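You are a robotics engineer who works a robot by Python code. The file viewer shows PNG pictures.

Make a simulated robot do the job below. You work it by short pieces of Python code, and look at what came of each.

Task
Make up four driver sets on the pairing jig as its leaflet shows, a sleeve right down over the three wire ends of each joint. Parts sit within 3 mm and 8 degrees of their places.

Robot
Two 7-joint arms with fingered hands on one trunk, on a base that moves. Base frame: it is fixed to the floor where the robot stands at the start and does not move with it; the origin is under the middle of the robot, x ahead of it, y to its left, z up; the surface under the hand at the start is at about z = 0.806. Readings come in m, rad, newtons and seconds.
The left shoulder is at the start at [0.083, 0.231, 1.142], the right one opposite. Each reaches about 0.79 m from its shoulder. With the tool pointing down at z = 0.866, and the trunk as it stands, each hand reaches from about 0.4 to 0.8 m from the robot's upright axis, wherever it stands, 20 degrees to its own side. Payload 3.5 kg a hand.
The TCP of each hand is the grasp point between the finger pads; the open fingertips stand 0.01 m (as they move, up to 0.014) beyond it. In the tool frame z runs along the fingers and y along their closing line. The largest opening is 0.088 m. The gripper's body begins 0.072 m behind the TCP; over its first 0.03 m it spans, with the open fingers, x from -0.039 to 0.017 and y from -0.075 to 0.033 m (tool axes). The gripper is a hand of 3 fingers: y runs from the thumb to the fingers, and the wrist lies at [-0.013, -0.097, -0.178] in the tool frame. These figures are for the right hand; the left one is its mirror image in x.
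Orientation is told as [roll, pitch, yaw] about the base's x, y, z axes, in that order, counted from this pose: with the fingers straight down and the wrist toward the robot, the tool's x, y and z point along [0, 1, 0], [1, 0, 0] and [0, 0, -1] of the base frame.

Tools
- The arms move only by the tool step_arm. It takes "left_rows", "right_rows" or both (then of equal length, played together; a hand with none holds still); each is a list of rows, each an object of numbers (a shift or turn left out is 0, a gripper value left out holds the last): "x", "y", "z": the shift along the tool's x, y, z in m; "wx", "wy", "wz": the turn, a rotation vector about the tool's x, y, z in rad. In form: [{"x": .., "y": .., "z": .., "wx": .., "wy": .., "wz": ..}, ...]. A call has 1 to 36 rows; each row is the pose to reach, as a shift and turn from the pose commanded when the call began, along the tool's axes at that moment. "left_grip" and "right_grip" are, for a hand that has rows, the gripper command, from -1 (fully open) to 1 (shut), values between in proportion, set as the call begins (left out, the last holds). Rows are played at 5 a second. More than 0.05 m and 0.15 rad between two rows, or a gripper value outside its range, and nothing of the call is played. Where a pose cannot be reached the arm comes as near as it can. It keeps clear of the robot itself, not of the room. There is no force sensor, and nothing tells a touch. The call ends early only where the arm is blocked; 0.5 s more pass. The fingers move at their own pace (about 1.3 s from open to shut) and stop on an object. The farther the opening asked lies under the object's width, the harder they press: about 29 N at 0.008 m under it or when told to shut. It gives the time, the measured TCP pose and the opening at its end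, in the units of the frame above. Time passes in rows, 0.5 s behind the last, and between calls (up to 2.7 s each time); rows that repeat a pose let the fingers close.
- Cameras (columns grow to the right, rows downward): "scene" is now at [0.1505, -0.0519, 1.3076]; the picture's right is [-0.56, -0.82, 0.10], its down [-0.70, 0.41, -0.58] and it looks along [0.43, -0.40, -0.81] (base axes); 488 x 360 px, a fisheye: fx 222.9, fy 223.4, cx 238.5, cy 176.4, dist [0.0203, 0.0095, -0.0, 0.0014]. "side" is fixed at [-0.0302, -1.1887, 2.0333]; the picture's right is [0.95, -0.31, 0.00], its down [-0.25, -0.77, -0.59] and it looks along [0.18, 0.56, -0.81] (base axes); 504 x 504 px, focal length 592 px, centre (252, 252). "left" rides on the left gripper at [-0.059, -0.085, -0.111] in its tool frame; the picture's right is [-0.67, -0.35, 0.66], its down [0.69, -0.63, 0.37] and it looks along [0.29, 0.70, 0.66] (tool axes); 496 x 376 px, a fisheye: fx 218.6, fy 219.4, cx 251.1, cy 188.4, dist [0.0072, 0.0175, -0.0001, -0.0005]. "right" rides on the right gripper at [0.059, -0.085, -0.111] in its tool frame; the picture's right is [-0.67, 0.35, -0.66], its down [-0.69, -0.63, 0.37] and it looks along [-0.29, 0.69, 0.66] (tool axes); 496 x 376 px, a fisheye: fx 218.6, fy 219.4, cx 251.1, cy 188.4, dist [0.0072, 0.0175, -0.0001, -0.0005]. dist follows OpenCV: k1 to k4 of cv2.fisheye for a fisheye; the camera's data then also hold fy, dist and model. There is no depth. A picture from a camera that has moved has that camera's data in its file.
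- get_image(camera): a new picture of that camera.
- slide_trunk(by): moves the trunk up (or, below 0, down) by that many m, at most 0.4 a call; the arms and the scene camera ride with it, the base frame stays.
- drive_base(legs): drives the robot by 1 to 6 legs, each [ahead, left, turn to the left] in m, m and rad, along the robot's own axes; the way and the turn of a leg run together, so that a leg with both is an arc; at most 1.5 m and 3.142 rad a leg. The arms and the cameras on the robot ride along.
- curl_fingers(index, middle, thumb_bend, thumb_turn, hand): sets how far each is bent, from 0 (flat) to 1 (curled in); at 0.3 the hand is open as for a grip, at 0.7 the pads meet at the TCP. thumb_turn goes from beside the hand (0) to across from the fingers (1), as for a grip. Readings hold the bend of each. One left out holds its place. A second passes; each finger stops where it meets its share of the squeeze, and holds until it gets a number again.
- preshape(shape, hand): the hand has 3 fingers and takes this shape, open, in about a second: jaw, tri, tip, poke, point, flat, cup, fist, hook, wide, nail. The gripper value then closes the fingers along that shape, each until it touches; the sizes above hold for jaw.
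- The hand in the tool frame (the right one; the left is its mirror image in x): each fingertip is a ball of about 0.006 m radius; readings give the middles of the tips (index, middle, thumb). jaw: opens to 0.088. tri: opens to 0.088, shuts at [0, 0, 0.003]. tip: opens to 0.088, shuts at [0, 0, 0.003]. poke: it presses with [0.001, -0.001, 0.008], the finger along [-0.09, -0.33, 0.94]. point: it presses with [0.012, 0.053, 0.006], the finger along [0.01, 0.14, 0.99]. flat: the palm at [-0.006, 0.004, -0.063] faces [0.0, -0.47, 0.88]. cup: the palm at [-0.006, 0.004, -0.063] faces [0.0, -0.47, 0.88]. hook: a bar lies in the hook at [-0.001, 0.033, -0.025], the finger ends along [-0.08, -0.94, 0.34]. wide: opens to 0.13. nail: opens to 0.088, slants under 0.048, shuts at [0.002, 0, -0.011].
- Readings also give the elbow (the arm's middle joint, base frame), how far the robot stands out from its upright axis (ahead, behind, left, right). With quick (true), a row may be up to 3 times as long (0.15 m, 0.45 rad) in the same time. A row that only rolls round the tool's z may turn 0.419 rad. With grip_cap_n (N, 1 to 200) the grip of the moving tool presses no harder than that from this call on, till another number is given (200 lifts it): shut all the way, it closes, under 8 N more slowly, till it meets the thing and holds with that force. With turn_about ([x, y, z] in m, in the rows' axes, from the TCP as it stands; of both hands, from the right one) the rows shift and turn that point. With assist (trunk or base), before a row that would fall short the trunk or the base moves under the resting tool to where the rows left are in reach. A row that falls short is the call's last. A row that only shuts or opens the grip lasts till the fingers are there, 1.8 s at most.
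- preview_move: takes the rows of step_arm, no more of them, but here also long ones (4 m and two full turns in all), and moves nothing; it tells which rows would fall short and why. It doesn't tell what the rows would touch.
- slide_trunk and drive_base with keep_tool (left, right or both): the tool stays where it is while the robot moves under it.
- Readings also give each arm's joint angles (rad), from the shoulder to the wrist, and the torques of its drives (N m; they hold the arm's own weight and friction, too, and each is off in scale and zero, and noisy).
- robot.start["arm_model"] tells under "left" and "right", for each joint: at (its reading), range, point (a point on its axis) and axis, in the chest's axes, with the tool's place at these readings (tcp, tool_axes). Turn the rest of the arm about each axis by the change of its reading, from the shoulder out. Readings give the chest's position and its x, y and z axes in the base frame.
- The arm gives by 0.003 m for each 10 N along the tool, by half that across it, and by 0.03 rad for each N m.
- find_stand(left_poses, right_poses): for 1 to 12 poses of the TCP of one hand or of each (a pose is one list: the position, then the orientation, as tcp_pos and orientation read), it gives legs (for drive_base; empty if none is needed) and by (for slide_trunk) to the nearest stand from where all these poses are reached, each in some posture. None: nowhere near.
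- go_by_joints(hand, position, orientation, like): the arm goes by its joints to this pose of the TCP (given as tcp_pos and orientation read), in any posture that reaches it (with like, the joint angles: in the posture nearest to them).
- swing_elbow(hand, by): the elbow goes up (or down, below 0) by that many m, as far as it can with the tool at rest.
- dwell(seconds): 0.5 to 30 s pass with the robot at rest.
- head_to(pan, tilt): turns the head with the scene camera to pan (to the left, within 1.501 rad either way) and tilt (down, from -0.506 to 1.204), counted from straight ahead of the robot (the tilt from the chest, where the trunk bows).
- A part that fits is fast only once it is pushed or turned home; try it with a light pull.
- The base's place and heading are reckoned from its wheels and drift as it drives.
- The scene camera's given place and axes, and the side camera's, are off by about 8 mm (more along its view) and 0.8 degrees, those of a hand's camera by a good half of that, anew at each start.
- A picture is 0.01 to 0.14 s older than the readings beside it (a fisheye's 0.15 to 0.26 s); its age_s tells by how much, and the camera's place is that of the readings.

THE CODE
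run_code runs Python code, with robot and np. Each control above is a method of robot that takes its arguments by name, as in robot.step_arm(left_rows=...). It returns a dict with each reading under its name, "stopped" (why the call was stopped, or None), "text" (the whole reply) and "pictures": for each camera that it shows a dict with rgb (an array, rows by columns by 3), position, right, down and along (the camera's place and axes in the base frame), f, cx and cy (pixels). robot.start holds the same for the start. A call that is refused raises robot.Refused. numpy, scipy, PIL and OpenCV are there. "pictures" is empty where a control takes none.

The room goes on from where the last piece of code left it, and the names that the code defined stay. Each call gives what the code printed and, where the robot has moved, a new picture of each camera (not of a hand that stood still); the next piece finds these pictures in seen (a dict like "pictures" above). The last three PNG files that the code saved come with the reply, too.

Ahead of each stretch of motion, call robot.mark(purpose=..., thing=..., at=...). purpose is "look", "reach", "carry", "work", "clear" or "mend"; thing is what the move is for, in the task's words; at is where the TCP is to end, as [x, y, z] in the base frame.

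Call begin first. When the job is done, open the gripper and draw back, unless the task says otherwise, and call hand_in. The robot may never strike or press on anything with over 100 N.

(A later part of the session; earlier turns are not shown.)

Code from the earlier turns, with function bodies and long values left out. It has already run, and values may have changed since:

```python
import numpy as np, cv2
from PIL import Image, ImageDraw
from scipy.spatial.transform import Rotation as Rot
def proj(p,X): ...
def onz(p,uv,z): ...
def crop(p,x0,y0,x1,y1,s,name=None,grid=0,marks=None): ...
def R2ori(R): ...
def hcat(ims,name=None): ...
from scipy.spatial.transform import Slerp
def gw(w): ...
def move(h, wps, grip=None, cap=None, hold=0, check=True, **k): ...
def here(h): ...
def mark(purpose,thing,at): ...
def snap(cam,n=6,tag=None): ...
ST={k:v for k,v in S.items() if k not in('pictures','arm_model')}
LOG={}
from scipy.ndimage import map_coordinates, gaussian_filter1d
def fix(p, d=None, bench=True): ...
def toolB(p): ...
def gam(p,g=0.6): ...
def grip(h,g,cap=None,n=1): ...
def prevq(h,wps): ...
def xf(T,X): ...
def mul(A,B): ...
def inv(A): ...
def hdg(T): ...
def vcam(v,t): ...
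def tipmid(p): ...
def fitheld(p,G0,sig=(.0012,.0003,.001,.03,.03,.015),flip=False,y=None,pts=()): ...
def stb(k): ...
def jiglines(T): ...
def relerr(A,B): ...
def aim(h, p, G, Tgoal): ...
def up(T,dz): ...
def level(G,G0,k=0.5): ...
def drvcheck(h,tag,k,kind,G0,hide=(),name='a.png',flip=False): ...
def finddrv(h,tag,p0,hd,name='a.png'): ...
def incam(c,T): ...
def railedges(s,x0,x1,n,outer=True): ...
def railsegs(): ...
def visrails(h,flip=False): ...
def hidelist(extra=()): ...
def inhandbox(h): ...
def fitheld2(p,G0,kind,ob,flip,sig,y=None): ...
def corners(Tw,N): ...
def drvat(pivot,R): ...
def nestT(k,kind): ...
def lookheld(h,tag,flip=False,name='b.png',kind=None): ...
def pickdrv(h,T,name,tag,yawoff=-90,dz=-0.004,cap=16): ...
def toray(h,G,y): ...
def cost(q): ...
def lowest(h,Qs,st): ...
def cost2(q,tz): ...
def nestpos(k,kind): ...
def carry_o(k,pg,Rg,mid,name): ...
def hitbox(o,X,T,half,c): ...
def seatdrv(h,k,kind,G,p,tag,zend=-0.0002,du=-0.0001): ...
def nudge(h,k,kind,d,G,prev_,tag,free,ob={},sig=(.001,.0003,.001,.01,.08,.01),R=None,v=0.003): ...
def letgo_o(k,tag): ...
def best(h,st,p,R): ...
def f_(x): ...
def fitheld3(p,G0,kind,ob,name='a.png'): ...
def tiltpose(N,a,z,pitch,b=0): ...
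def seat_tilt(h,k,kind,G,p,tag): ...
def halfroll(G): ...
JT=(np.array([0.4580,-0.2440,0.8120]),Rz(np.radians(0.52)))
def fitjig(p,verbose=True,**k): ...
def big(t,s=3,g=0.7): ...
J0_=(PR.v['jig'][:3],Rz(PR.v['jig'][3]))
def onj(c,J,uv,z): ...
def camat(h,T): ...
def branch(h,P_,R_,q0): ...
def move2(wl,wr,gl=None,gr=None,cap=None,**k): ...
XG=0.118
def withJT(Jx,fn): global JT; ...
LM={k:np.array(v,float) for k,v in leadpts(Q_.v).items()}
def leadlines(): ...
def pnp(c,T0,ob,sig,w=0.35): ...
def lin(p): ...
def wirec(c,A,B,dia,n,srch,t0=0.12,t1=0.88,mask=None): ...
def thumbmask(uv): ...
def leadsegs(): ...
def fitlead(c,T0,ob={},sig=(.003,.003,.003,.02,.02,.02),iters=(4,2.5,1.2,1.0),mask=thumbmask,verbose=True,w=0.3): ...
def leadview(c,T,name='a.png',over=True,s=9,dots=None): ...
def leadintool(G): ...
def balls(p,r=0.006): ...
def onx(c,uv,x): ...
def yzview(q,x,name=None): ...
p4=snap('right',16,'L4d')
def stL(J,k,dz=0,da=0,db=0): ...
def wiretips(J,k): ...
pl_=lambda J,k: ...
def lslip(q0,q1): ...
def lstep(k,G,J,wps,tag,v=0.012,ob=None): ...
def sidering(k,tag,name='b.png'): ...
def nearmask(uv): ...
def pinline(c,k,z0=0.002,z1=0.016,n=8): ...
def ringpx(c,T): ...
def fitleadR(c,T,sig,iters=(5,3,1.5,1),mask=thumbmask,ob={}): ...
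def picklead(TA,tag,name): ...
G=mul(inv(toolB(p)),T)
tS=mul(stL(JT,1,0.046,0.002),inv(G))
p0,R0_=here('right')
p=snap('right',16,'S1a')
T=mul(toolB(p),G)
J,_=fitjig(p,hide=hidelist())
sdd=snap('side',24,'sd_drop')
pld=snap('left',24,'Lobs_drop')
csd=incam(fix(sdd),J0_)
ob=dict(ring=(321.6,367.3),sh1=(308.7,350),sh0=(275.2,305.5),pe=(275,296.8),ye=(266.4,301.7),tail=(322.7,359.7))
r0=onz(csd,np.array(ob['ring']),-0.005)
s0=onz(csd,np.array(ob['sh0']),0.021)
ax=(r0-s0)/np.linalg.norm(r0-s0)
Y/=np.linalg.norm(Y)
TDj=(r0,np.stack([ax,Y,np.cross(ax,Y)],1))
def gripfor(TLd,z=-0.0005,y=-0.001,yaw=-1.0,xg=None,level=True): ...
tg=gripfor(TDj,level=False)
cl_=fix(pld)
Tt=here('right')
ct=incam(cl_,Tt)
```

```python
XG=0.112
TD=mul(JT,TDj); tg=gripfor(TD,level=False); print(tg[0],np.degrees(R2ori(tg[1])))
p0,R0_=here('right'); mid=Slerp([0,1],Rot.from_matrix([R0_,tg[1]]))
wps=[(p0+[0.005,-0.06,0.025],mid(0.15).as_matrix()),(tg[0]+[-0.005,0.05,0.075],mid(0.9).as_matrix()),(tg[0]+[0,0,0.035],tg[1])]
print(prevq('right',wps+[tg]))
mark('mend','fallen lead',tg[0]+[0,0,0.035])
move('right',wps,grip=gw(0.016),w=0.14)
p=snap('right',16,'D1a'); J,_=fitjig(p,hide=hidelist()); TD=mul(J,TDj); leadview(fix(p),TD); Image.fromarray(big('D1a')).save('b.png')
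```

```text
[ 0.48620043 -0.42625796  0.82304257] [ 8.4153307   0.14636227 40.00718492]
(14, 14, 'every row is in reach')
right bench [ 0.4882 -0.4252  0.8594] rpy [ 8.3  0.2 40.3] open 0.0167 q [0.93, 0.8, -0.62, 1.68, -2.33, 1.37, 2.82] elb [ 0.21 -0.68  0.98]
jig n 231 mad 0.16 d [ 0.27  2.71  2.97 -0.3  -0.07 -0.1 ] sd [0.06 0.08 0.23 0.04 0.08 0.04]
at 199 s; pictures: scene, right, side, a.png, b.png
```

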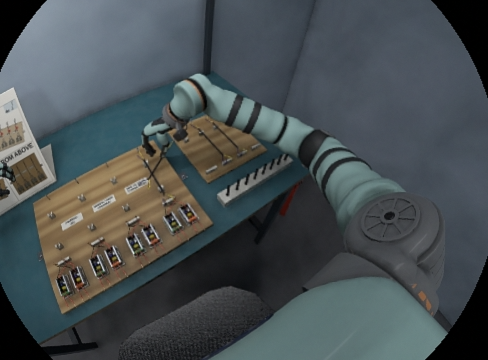

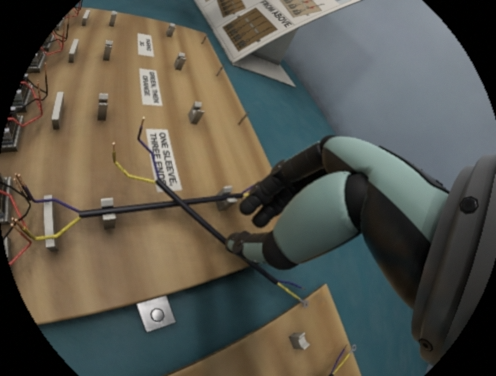

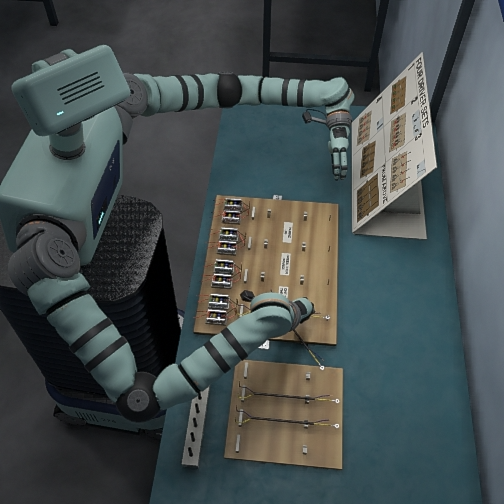

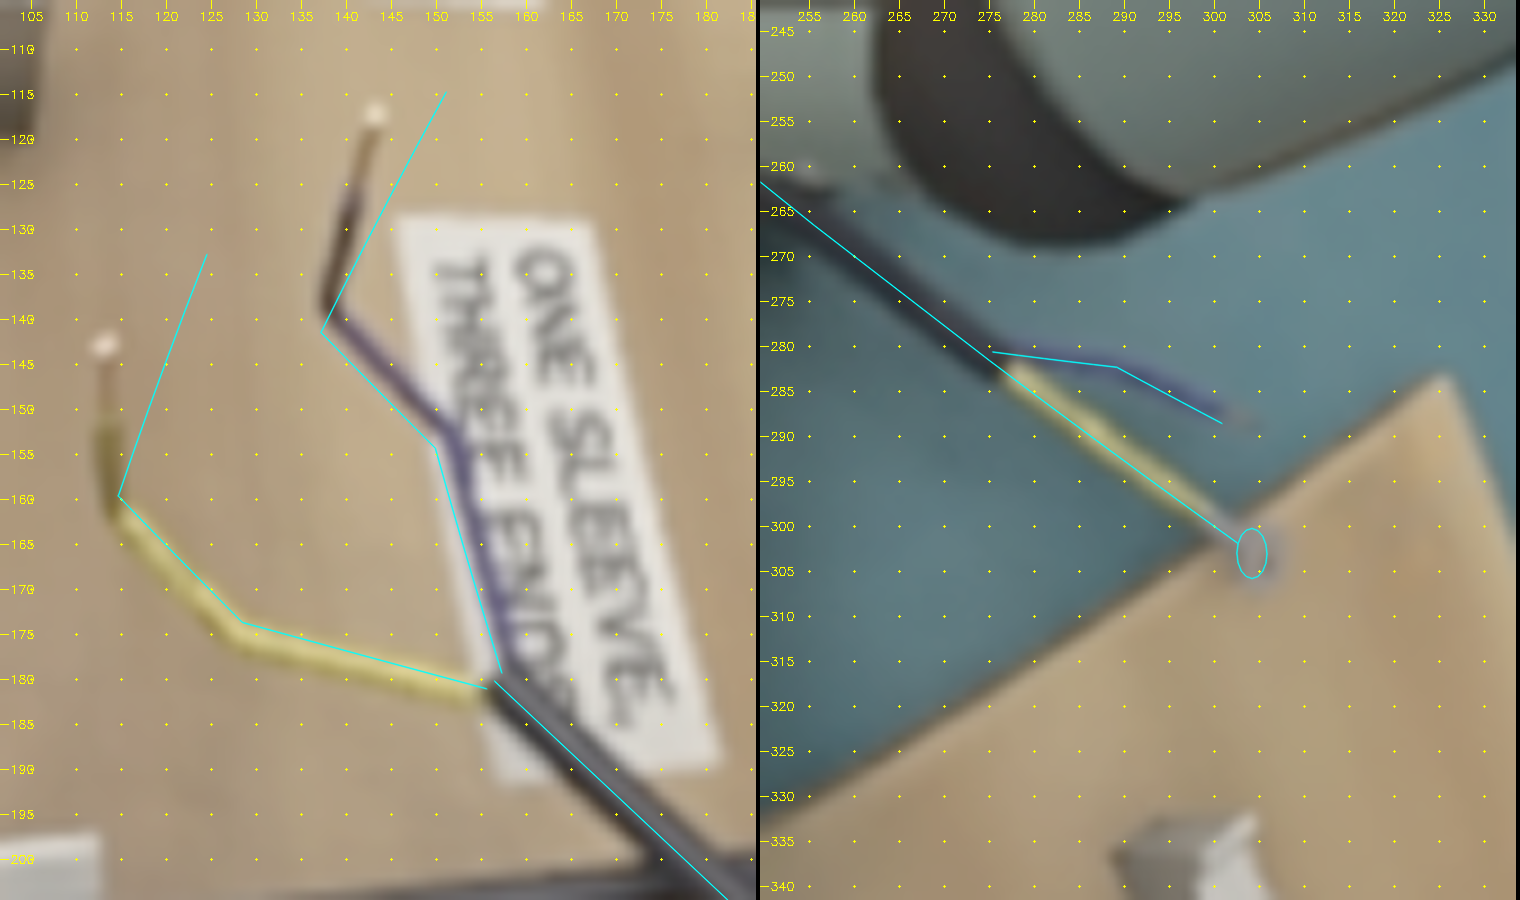

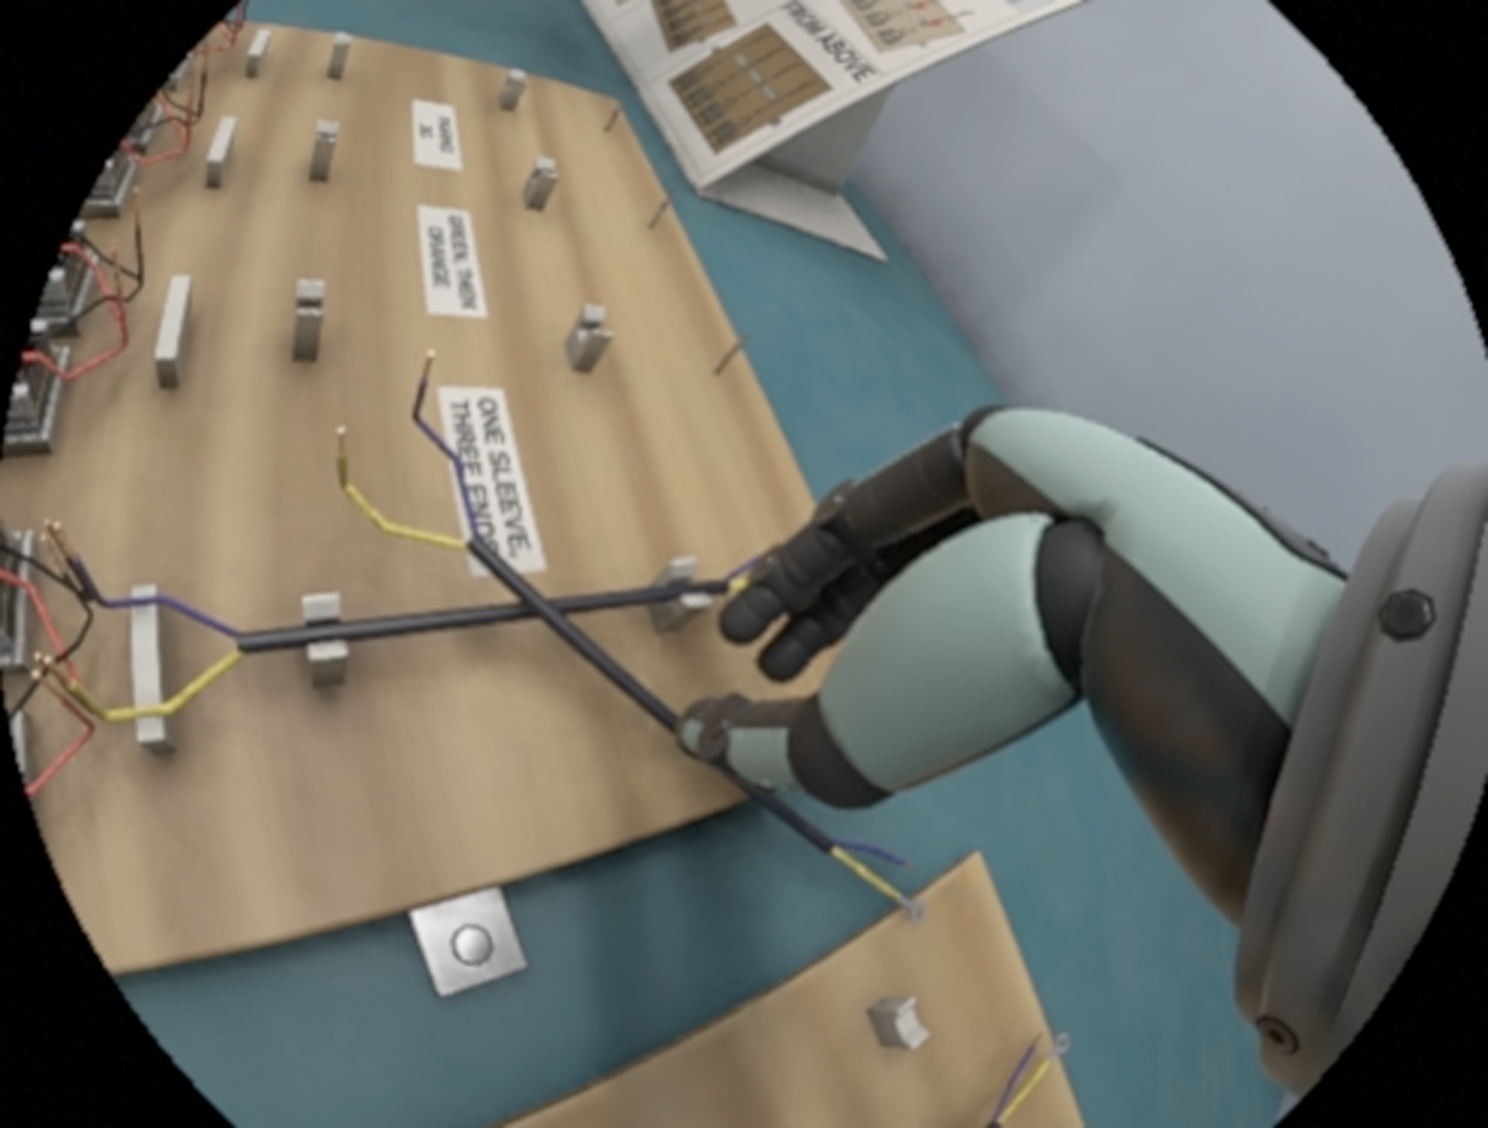

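```python
ob=dict(pt=(143.2,117.2),yt=(113.2,142.8),pb=(137.8,138.3),pe=(151.7,152.6),yb=(114,161.2),ye=(128.3,175.8),sh0=(156.7,180.5),ring=(304.9,303.5))
TD=pnp(fix(p),TD,ob,(.003,.003,.002,1,.03,.03))
TD,uv=fitlead(fix(p),TD,{k:ob[k] for k in('ring','pt','yt')},sig=(.002,.002,.002,.1,.02,.02),iters=(1.5,1),w=0.25)
print('grip point in jig',(xf(inv(J),xf(TD,(-XG,0,0)))*1e3).round(1),(xf(inv(J),TD[0])*1e3).round(1))
tg=gripfor(TD,level=False); tj=mul(inv(J),tg)
for nm,X in dict(idx=(0.005,0.014,0.003),mid=(-0.009,0.014,0.003),idxDIP=(0.006,0.019,-0.011),th=(0,-0.014,0.003)).items(): print(nm,(xf(tj,X)*1e3).round(1))
mark('mend','fallen lead',tg[0])
move('right',[(tg[0]+[0,0,0.016],tg[1]),(tg[0]+[0,0,0.0005],tg[1])],v=0.014)
p2=snap('right',16,'D1b'); leadview(fix(p2),TD); print(np.round(np.array(p2['st']['right_joint torques'])-p['st']['right_joint torques'],1))
```

```text
res [[0.5, 0.3], [0.2, 0.4], [0.1, 0.4], [-0.7, -0.5], [-0.2, -0.1], [-0.6, -0.5], [0.1, -0.2], [0.2, 0.1]] d [ -0.37  -1.35   2.06   9.91 -10.53  -1.83] sd [0.17 0.38 0.47 0.43 0.36 0.19]
lead n 59 rms/sig 0.73 d [ 0.09  0.61 -0.32 -0.28 -0.31 -0.16] sd [0.08 0.24 0.31 0.24 0.19 0.12] {'ring': [0.4, -0.2], 'pt': [0.1, 0.2], 'yt': [0.1, 0.1]}
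grip point in jig [  26.2 -184.7   13.1] [  98.3 -268.8   -3.6]
idx [  33.6 -170.2   10.6]
mid [  42.4 -180.8    8.5]
idxDIP [  38.2 -167.8   24.6]
th [  15.2 -191.8    9.8]
right bench [ 0.4865 -0.4255  0.8282] rpy [ 8.4  0.1 39.7] open 0.0167 q [0.88, 0.77, -0.63, 1.66, -2.36, 1.31, 2.81] elb [ 0.2  -0.68  0.96]
[-0.8  0.6  0.   0.5  0.  -0.   0. ]
at 200 s; pictures: scene, right, side, a.png
```

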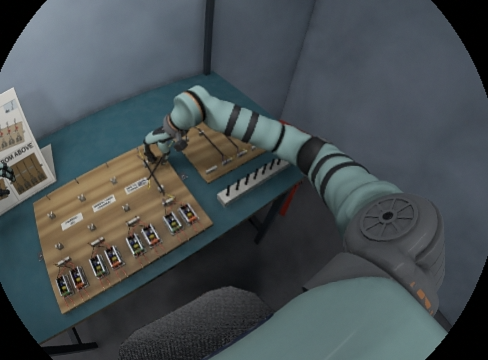

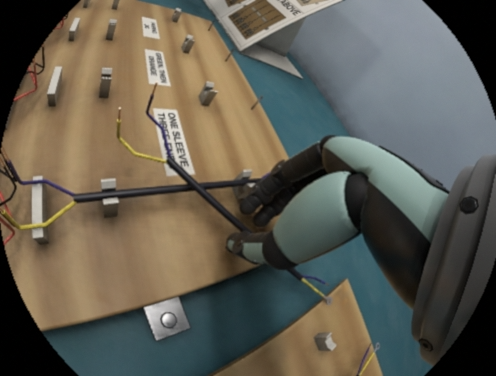

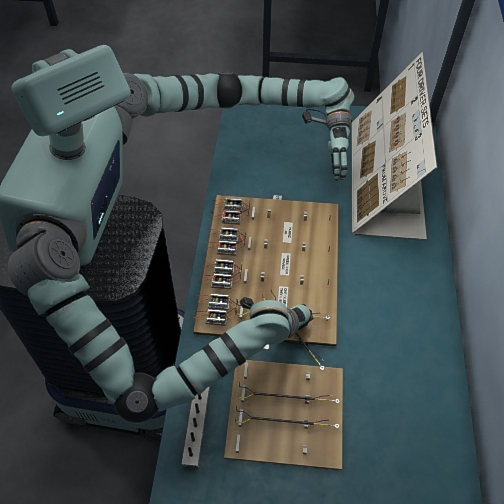

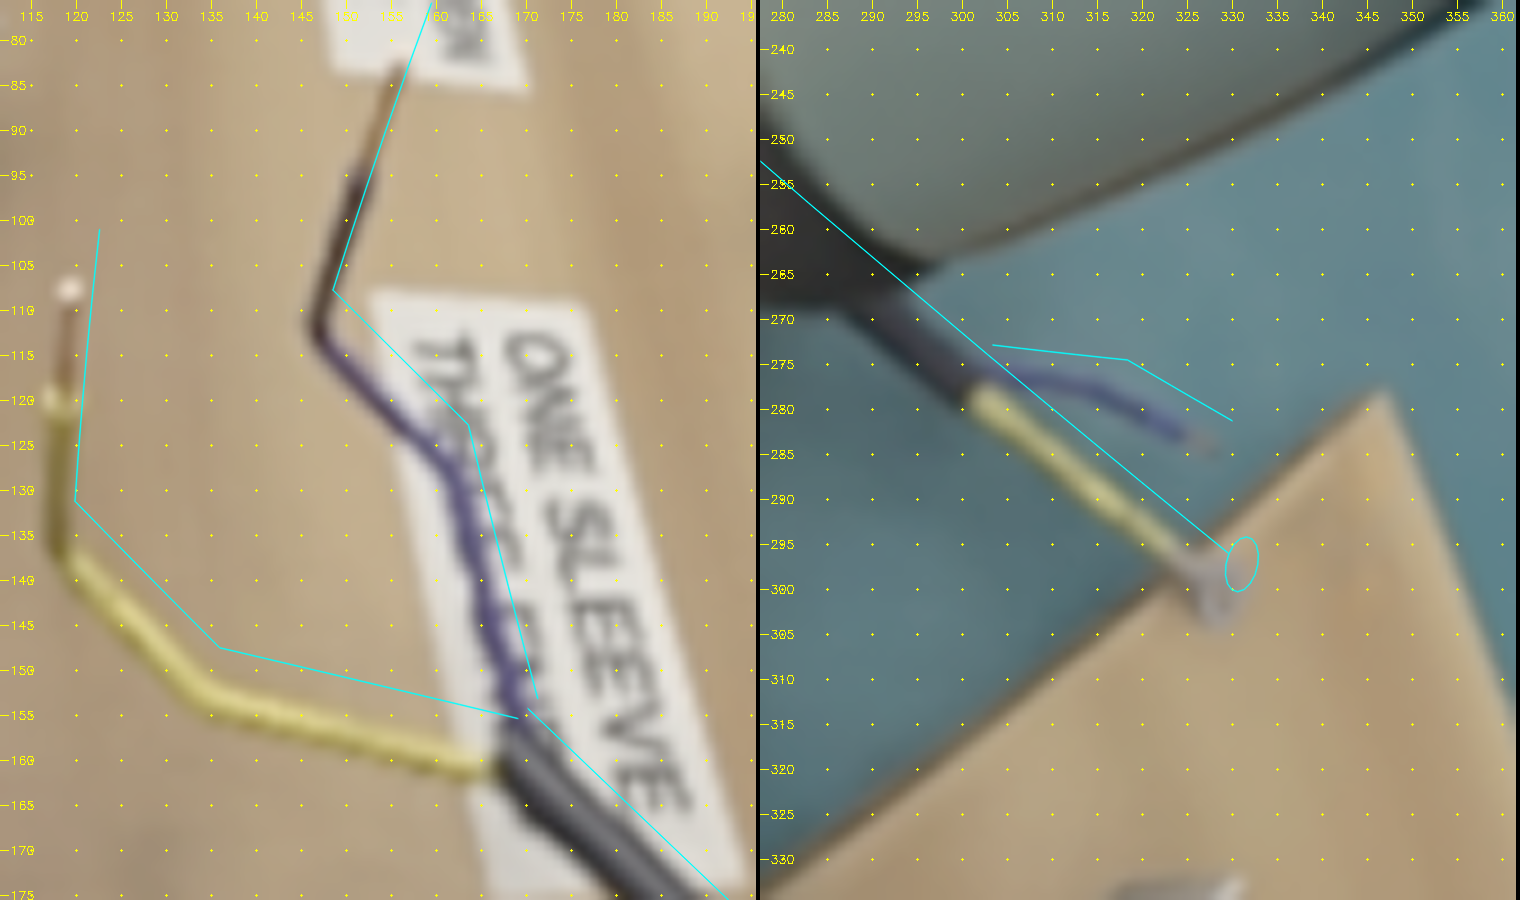

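```python
ob=dict(pt=(155.7,82.5),yt=(119.2,107.7),pb=(146.6,112.2),pe=(161.6,127.7),yb=(118.1,136.4),ye=(134.2,152.7),ring=(328.6,300))
TB=pnp(fix(p2),TD,ob,(.004,.004,.004,.01,.01,.01))
TB,uv=fitlead(fix(p2),TB,{k:ob[k] for k in('ring','yt')},sig=(.002,.002,.002,.02,.01,.01),iters=(1.5,1),w=0.25); leadview(fix(p2),TB,dots=uv)
G=mul(inv(toolB(p2)),TB); leadintool(G); J2,_=fitjig(p2,hide=hidelist()); print((xf(inv(J2),xf(TB,(-XG,0,0)))*1e3).round(1),(xf(inv(J2),xf(toolB(p2),ST['right_fingertips']))*1e3).round(1).tolist())
```

```text
res [[0.2, -0.4], [0.2, 0.4], [-0.1, 0.4], [-0.2, -0.2], [0.0, -0.0], [-0.2, -0.2], [0.1, 0.0]] d [-1.01 -1.41 -3.08  0.13 -0.5  -0.41] sd [0.14 0.33 0.31 0.29 0.24 0.18]
lead n 52 rms/sig 0.74 d [-0.11 -0.47  0.37 -0.06  0.41  0.29] sd [0.07 0.26 0.25 0.22 0.19 0.14] {'ring': [0.2, 0.0], 'yt': [0.2, 0.3]}
grip point in tool [-1.25 -2.66  2.48] turn [-14.57   0.06  -1.25] ring [-113.22   -0.24    2.29]
jig n 194 mad 0.17 d [-0.75  1.29  1.19 -0.19  0.11 -0.21] sd [0.06 0.08 0.17 0.05 0.07 0.04]
[  26.  -184.8   12.8] [[35.2, -169.7, 13.4], [43.3, -180.2, 10.5], [16.1, -191.0, 13.1]]
at 200 s; pictures: a.png
```

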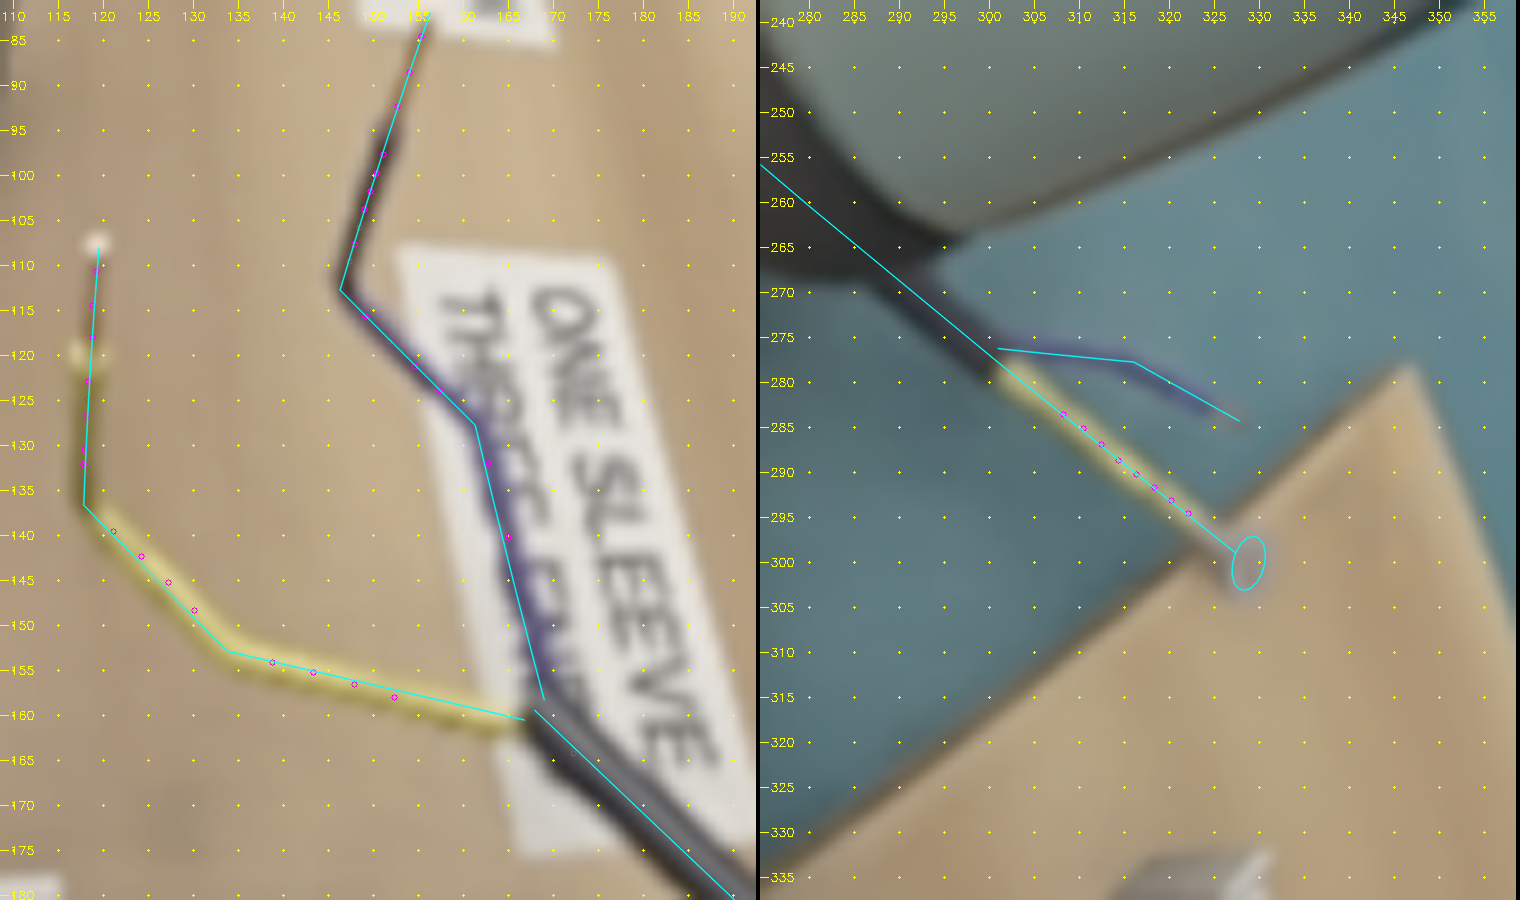

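```python
tg=gripfor(TB,z=-0.0008,y=-0.0007,level=False)
move('right',[tg],v=0.003)
p3=snap('right',16,'D1c'); TC,uv=fitleadR(fix(p3),TB,(.003,.003,.003,.005,.003,.003),iters=(4,2.5,1.5,1)); G=mul(inv(toolB(p3)),TC); leadintool(G); leadview(fix(p3),TC,dots=uv,name='b.png')
g=xf(G,(-XG,0,0))*1e3; print(np.round(np.array(p3['st']['right_joint torques'])-p2['st']['right_joint torques'],1))
assert -2<g[2]<0.3 and abs(g[1]+0.7)<1.2
grip('right',gw(0.0008),cap=6)
p4=snap('right',16,'D1d'); leadview(fix(p4),TC); print(ST['right_bend'])
```

```text
right bench [ 0.4839 -0.426   0.825 ] rpy [ 8.3  0.2 39.7] open 0.0169 q [0.87, 0.78, -0.63, 1.66, -2.36, 1.31, 2.81] elb [ 0.2  -0.68  0.96]
ring px [334.  296.4] 11.4
lead n 52 rms/sig 0.88 d [ 0.15  0.36 -0.41  0.13 -0.03  0.06] sd [0.07 0.21 0.19 0.18 0.14 0.1 ] {'ring': [-0.0, 0.1]}
grip point in tool [-0.26 -0.16 -3.1 ] turn [-14.67   0.04  -1.34] ring [-112.23    2.43   -3.35]
[ 0.7  0.1 -0.1 -0.1 -0.   0.1  0. ]
Traceback (most recent call last):
  File "code176", line 5, in <module>
    assert -2<g[2]<0.3 and abs(g[1]+0.7)<1.2
           ^^^^^^^^^^^^^^^^^^^^^^^^^^^^^^^^^
AssertionError
at 200 s; pictures: scene, right, side, b.png
```

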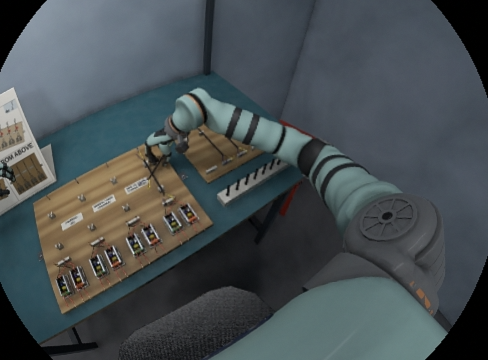

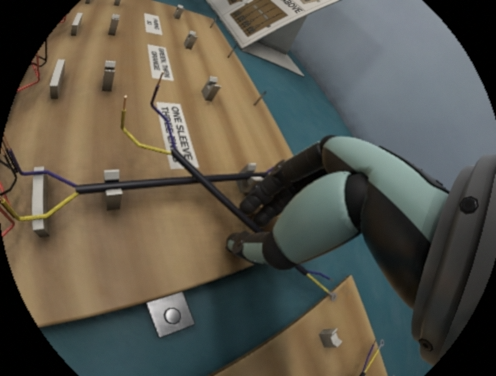

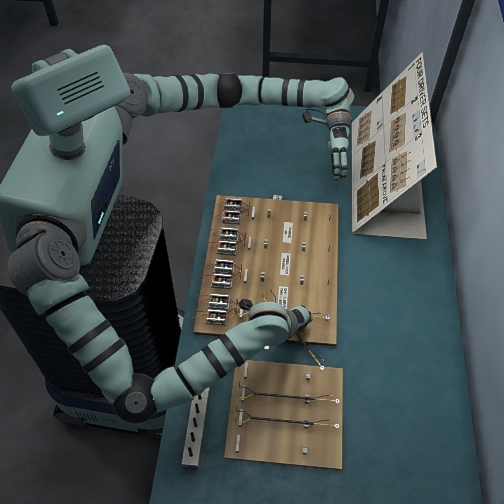

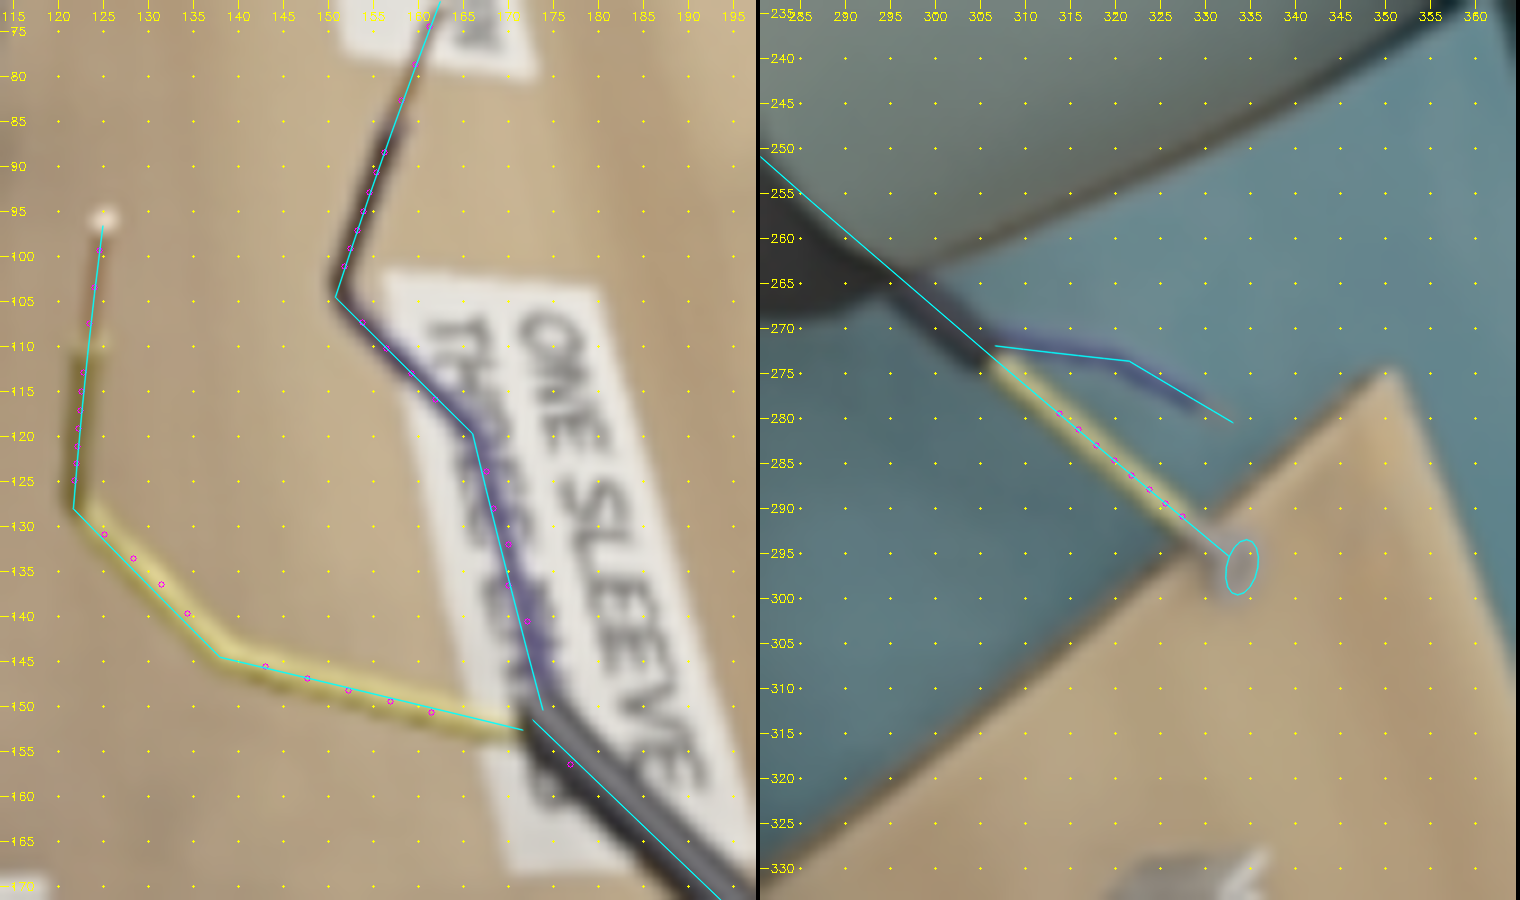

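```python
p0,R0_=here('right'); move('right',[(p0+[0.0003,0.0003,0.0016],R0_)],v=0.003)
p3=snap('right',16,'D1c2'); TC,uv=fitleadR(fix(p3),TC,(.003,.003,.003,.005,.003,.003),iters=(4,2.5,1.5,1)); G=mul(inv(toolB(p3)),TC); leadintool(G)
g=xf(G,(-XG,0,0))*1e3
assert -2.9<g[2]<0.3 and abs(g[1]+0.7)<1.3
grip('right',gw(0.0008),cap=6)
p4=snap('right',16,'D1d'); leadview(fix(p4),TC); print(ST['right_bend'])
```

```text
right bench [ 0.4845 -0.426   0.8265] rpy [ 8.4  0.2 39.8] open 0.0169 q [0.87, 0.78, -0.63, 1.66, -2.36, 1.31, 2.81] elb [ 0.2  -0.68  0.96]
ring px [332.7 296.8] 11.0
lead n 53 rms/sig 1.00 d [ 0.18  0.4  -0.46  0.13 -0.01  0.1 ] sd [0.09 0.23 0.23 0.18 0.14 0.1 ] {'ring': [-0.2, 0.7]}
grip point in tool [-1.13 -0.71 -1.2 ] turn [-14.74   0.08  -1.34] ring [-113.1     1.91   -1.37]
right bench [ 0.4844 -0.426   0.8264] rpy [ 8.4  0.2 39.8] open 0.0022 q [0.87, 0.78, -0.63, 1.66, -2.36, 1.31, 2.81] elb [ 0.2  -0.68  0.96]
[[0.0052, 0.0048, 0.0028], [-0.0087, 0.0049, 0.0028], [0.0014, -0.0072, 0.0019]]
[0.7, 0.7, 0.68, 1.0]
at 203 s; pictures: scene, right, side, a.png
```

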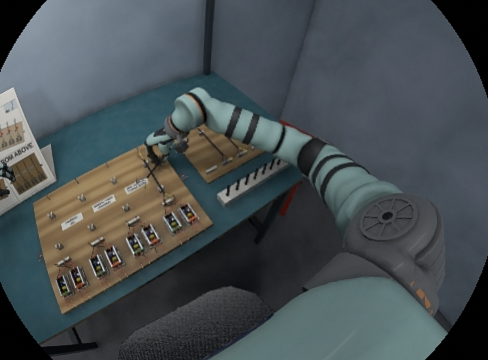

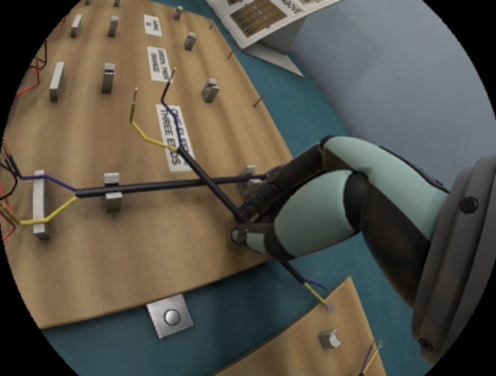

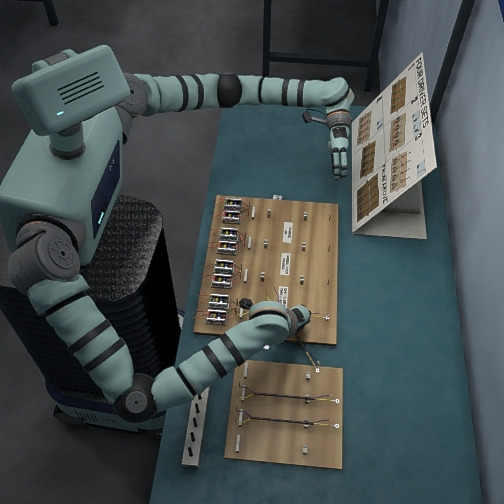

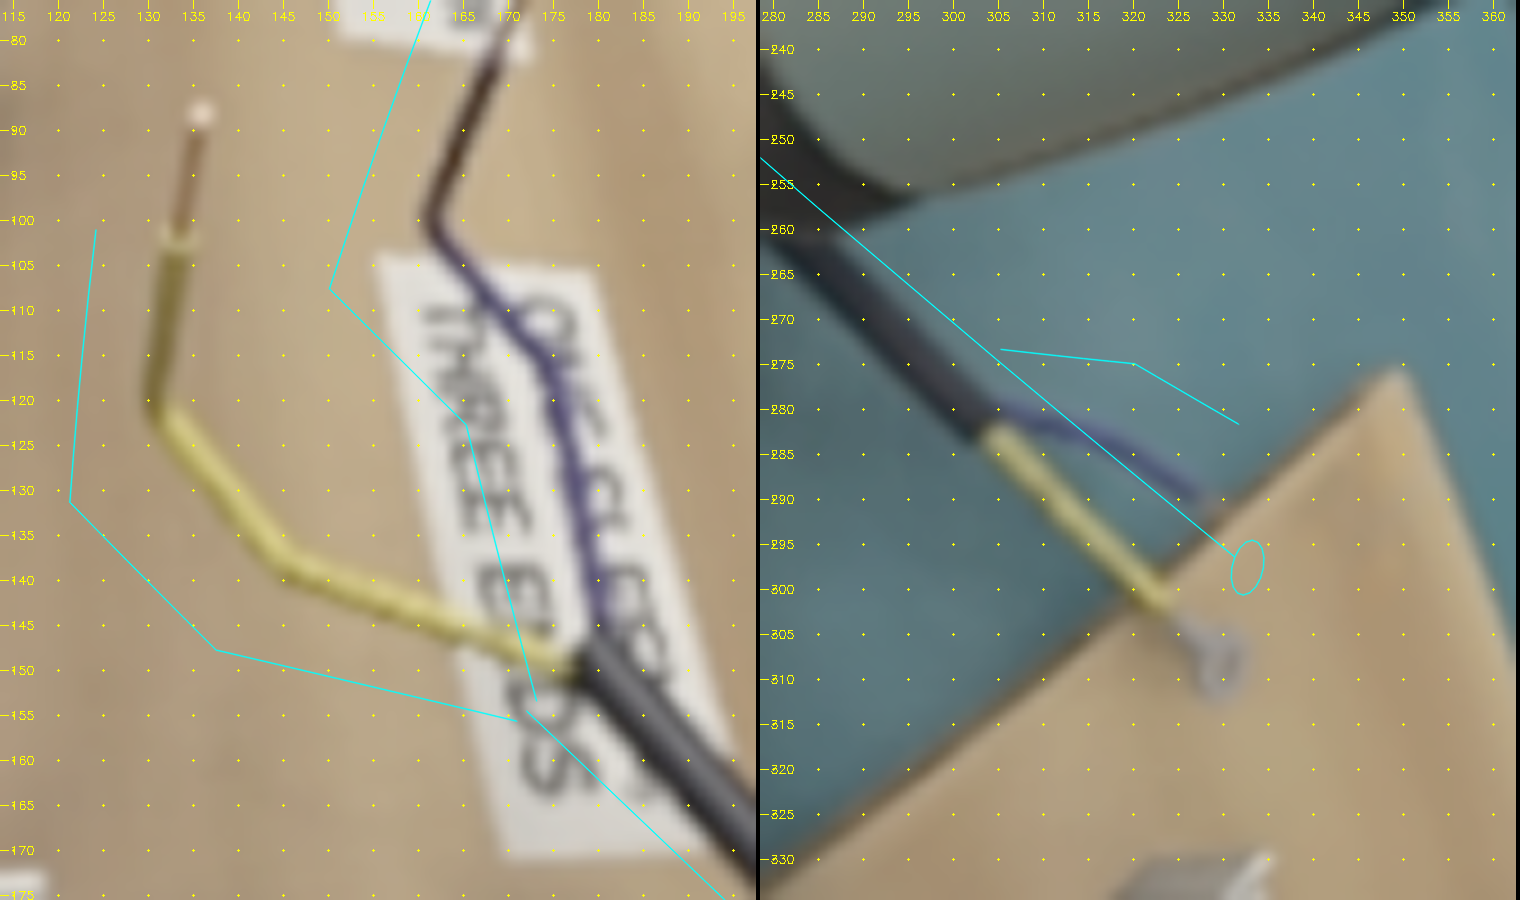

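```python
src='''
from scipy.ndimage import gaussian_filter
from scipy.optimize import minimize
def coarse(c,T0,sig=(.001,.003,.003,.15,.06,.08),n=1500):
    im=c['rgb'].astype(np.float32); R,G_,B=im[...,0],im[...,1],im[...,2]; S=R+G_+B+30
    maps=dict(y=np.clip((G_-B)/S*8-np.abs(R-G_)/S*8-0.35,0,1),p=np.clip((B-G_)/S*20,0,1)*np.clip((R-G_)/S*30+0.8,0,1),k=np.clip(1-(R+G_+B)/170,0,1))
    M=LM; seg=lambda a,b,n:np.linspace(a,b,n); y=np.array([0,.001,0])
    P=dict(y=np.vstack([seg(M['sh0']-y,M['ye'],8),seg(M['ye'],M['yb'],7),seg(M['yb'],M['yb']+[0,0,.018],6),seg(M['sh1'],(-0.01,0,0),14)]),p=np.vstack([seg(M['sh0']+y,M['pe'],8),seg(M['pe'],M['pb'],7)]),k=np.vstack([seg(M['sh0'],(-0.135,0,0),10),seg((-0.062,0,0),M['sh1'],4),seg(M['pb'],M['pb']+[0,0,.018],5)]))
    piv=np.array([-XG,0,0]); c0=xf(T0,piv); sig=np.array(sig)
    def mk(d):
        R_=Rot.from_rotvec(d[3:]).as_matrix()@T0[1]; return (c0+d[:3]-R_@piv,R_)
    def sc(x,mp):
        T=mk(x*sig); return -sum(map_coordinates(mp[k],proj(c,xf(T,P[k]))[:,::-1].T,order=1).sum() for k in P)+0.1*(x@x)
    m3={k:gaussian_filter(v,2.5)*2 for k,v in maps.items()}; m1={k:gaussian_filter(v,1.0) for k,v in maps.items()}
    X=np.random.RandomState(0).randn(n,6); X[0]=0; s=np.array([sc(x,m3) for x in X]); out=[]
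    for i in s.argsort()[:4]:
        r=minimize(sc,X[i],args=(m3,),method='Powell',options=dict(xtol=0.02,ftol=1e-3)); r=minimize(sc,r.x,args=(m1,),method='Powell',options=dict(xtol=0.01,ftol=1e-4)); out.append((r.fun,r.x))
    return mk(min(out,key=lambda o:o[0])[1]*sig)
def heldlead(tag,G,name='a.png',mask=thumbmask,co=True,sig=(.001,.001,.001,.03,.012,.012)):
    p=snap('right',16,tag); c=fix(p); T=mul(toolB(p),G)
    if co: T=coarse(c,T)
    T,uv=fitleadR(c,T,sig,iters=(2,1.5,1),mask=mask); G=mul(inv(toolB(p)),T); leadintool(G); leadview(c,T,dots=uv,name=name); return p,G
'''
open('lib20.py','w').write(src); exec(compile(src,'lib20.py','exec'))
T=coarse(fix(p4),TC); T,uv=fitleadR(fix(p4),T,(.001,.001,.001,.03,.012,.012),iters=(2,1.5,1)); G=mul(inv(toolB(p4)),T); leadintool(G); leadview(fix(p4),T,dots=uv,name='b.png')
assert xf(G,(-XG,0,0))[2]<0.0005
p0,R0_=here('right'); mark('carry','fallen lead to station 3',xf(stL(JT,3),(-XG,0,0)))
move('right',[(p0+[0,0,0.030],R0_)],v=0.015)
p5,G=heldlead('D1e',G); print(ST['right_fingertips'])
```

```text
ring px [330.8 308.4] 13.3
lead n 45 rms/sig 0.83 d [-0.54 -0.55  0.96 -1.04  0.36 -0.35] sd [0.1  0.31 0.24 0.29 0.35 0.18] {'ring': [-0.1, 0.0]}
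grip point in tool [-1.19 -2.   -3.22] turn [-15.63   0.31   3.78] ring [-112.95   -9.2    -1.62]
right bench [ 0.4848 -0.4261  0.8556] rpy [ 8.5  0.2 39.7] open 0.0017 q [0.92, 0.81, -0.61, 1.7, -2.34, 1.37, 2.83] elb [ 0.21 -0.69  0.98]
ring px [334.9 306.7] 12.2
lead n 36 rms/sig 0.76 d [ 0.75  0.53 -1.06  1.7  -0.11  0.79] sd [0.11 0.31 0.27 0.31 0.34 0.16] {'ring': [0.2, -0.1]}
grip point in tool [-1.84 -0.8  -2.02] turn [-15.83  -2.24   3.13] ring [-113.59   -7.44   -5.5 ]
[[0.0035, 0.0055, 0.0029], [-0.0092, 0.0033, 0.0029], [-0.0003, -0.007, 0.0019]]
at 204 s; pictures: scene, right, side, b.png, a.png
```

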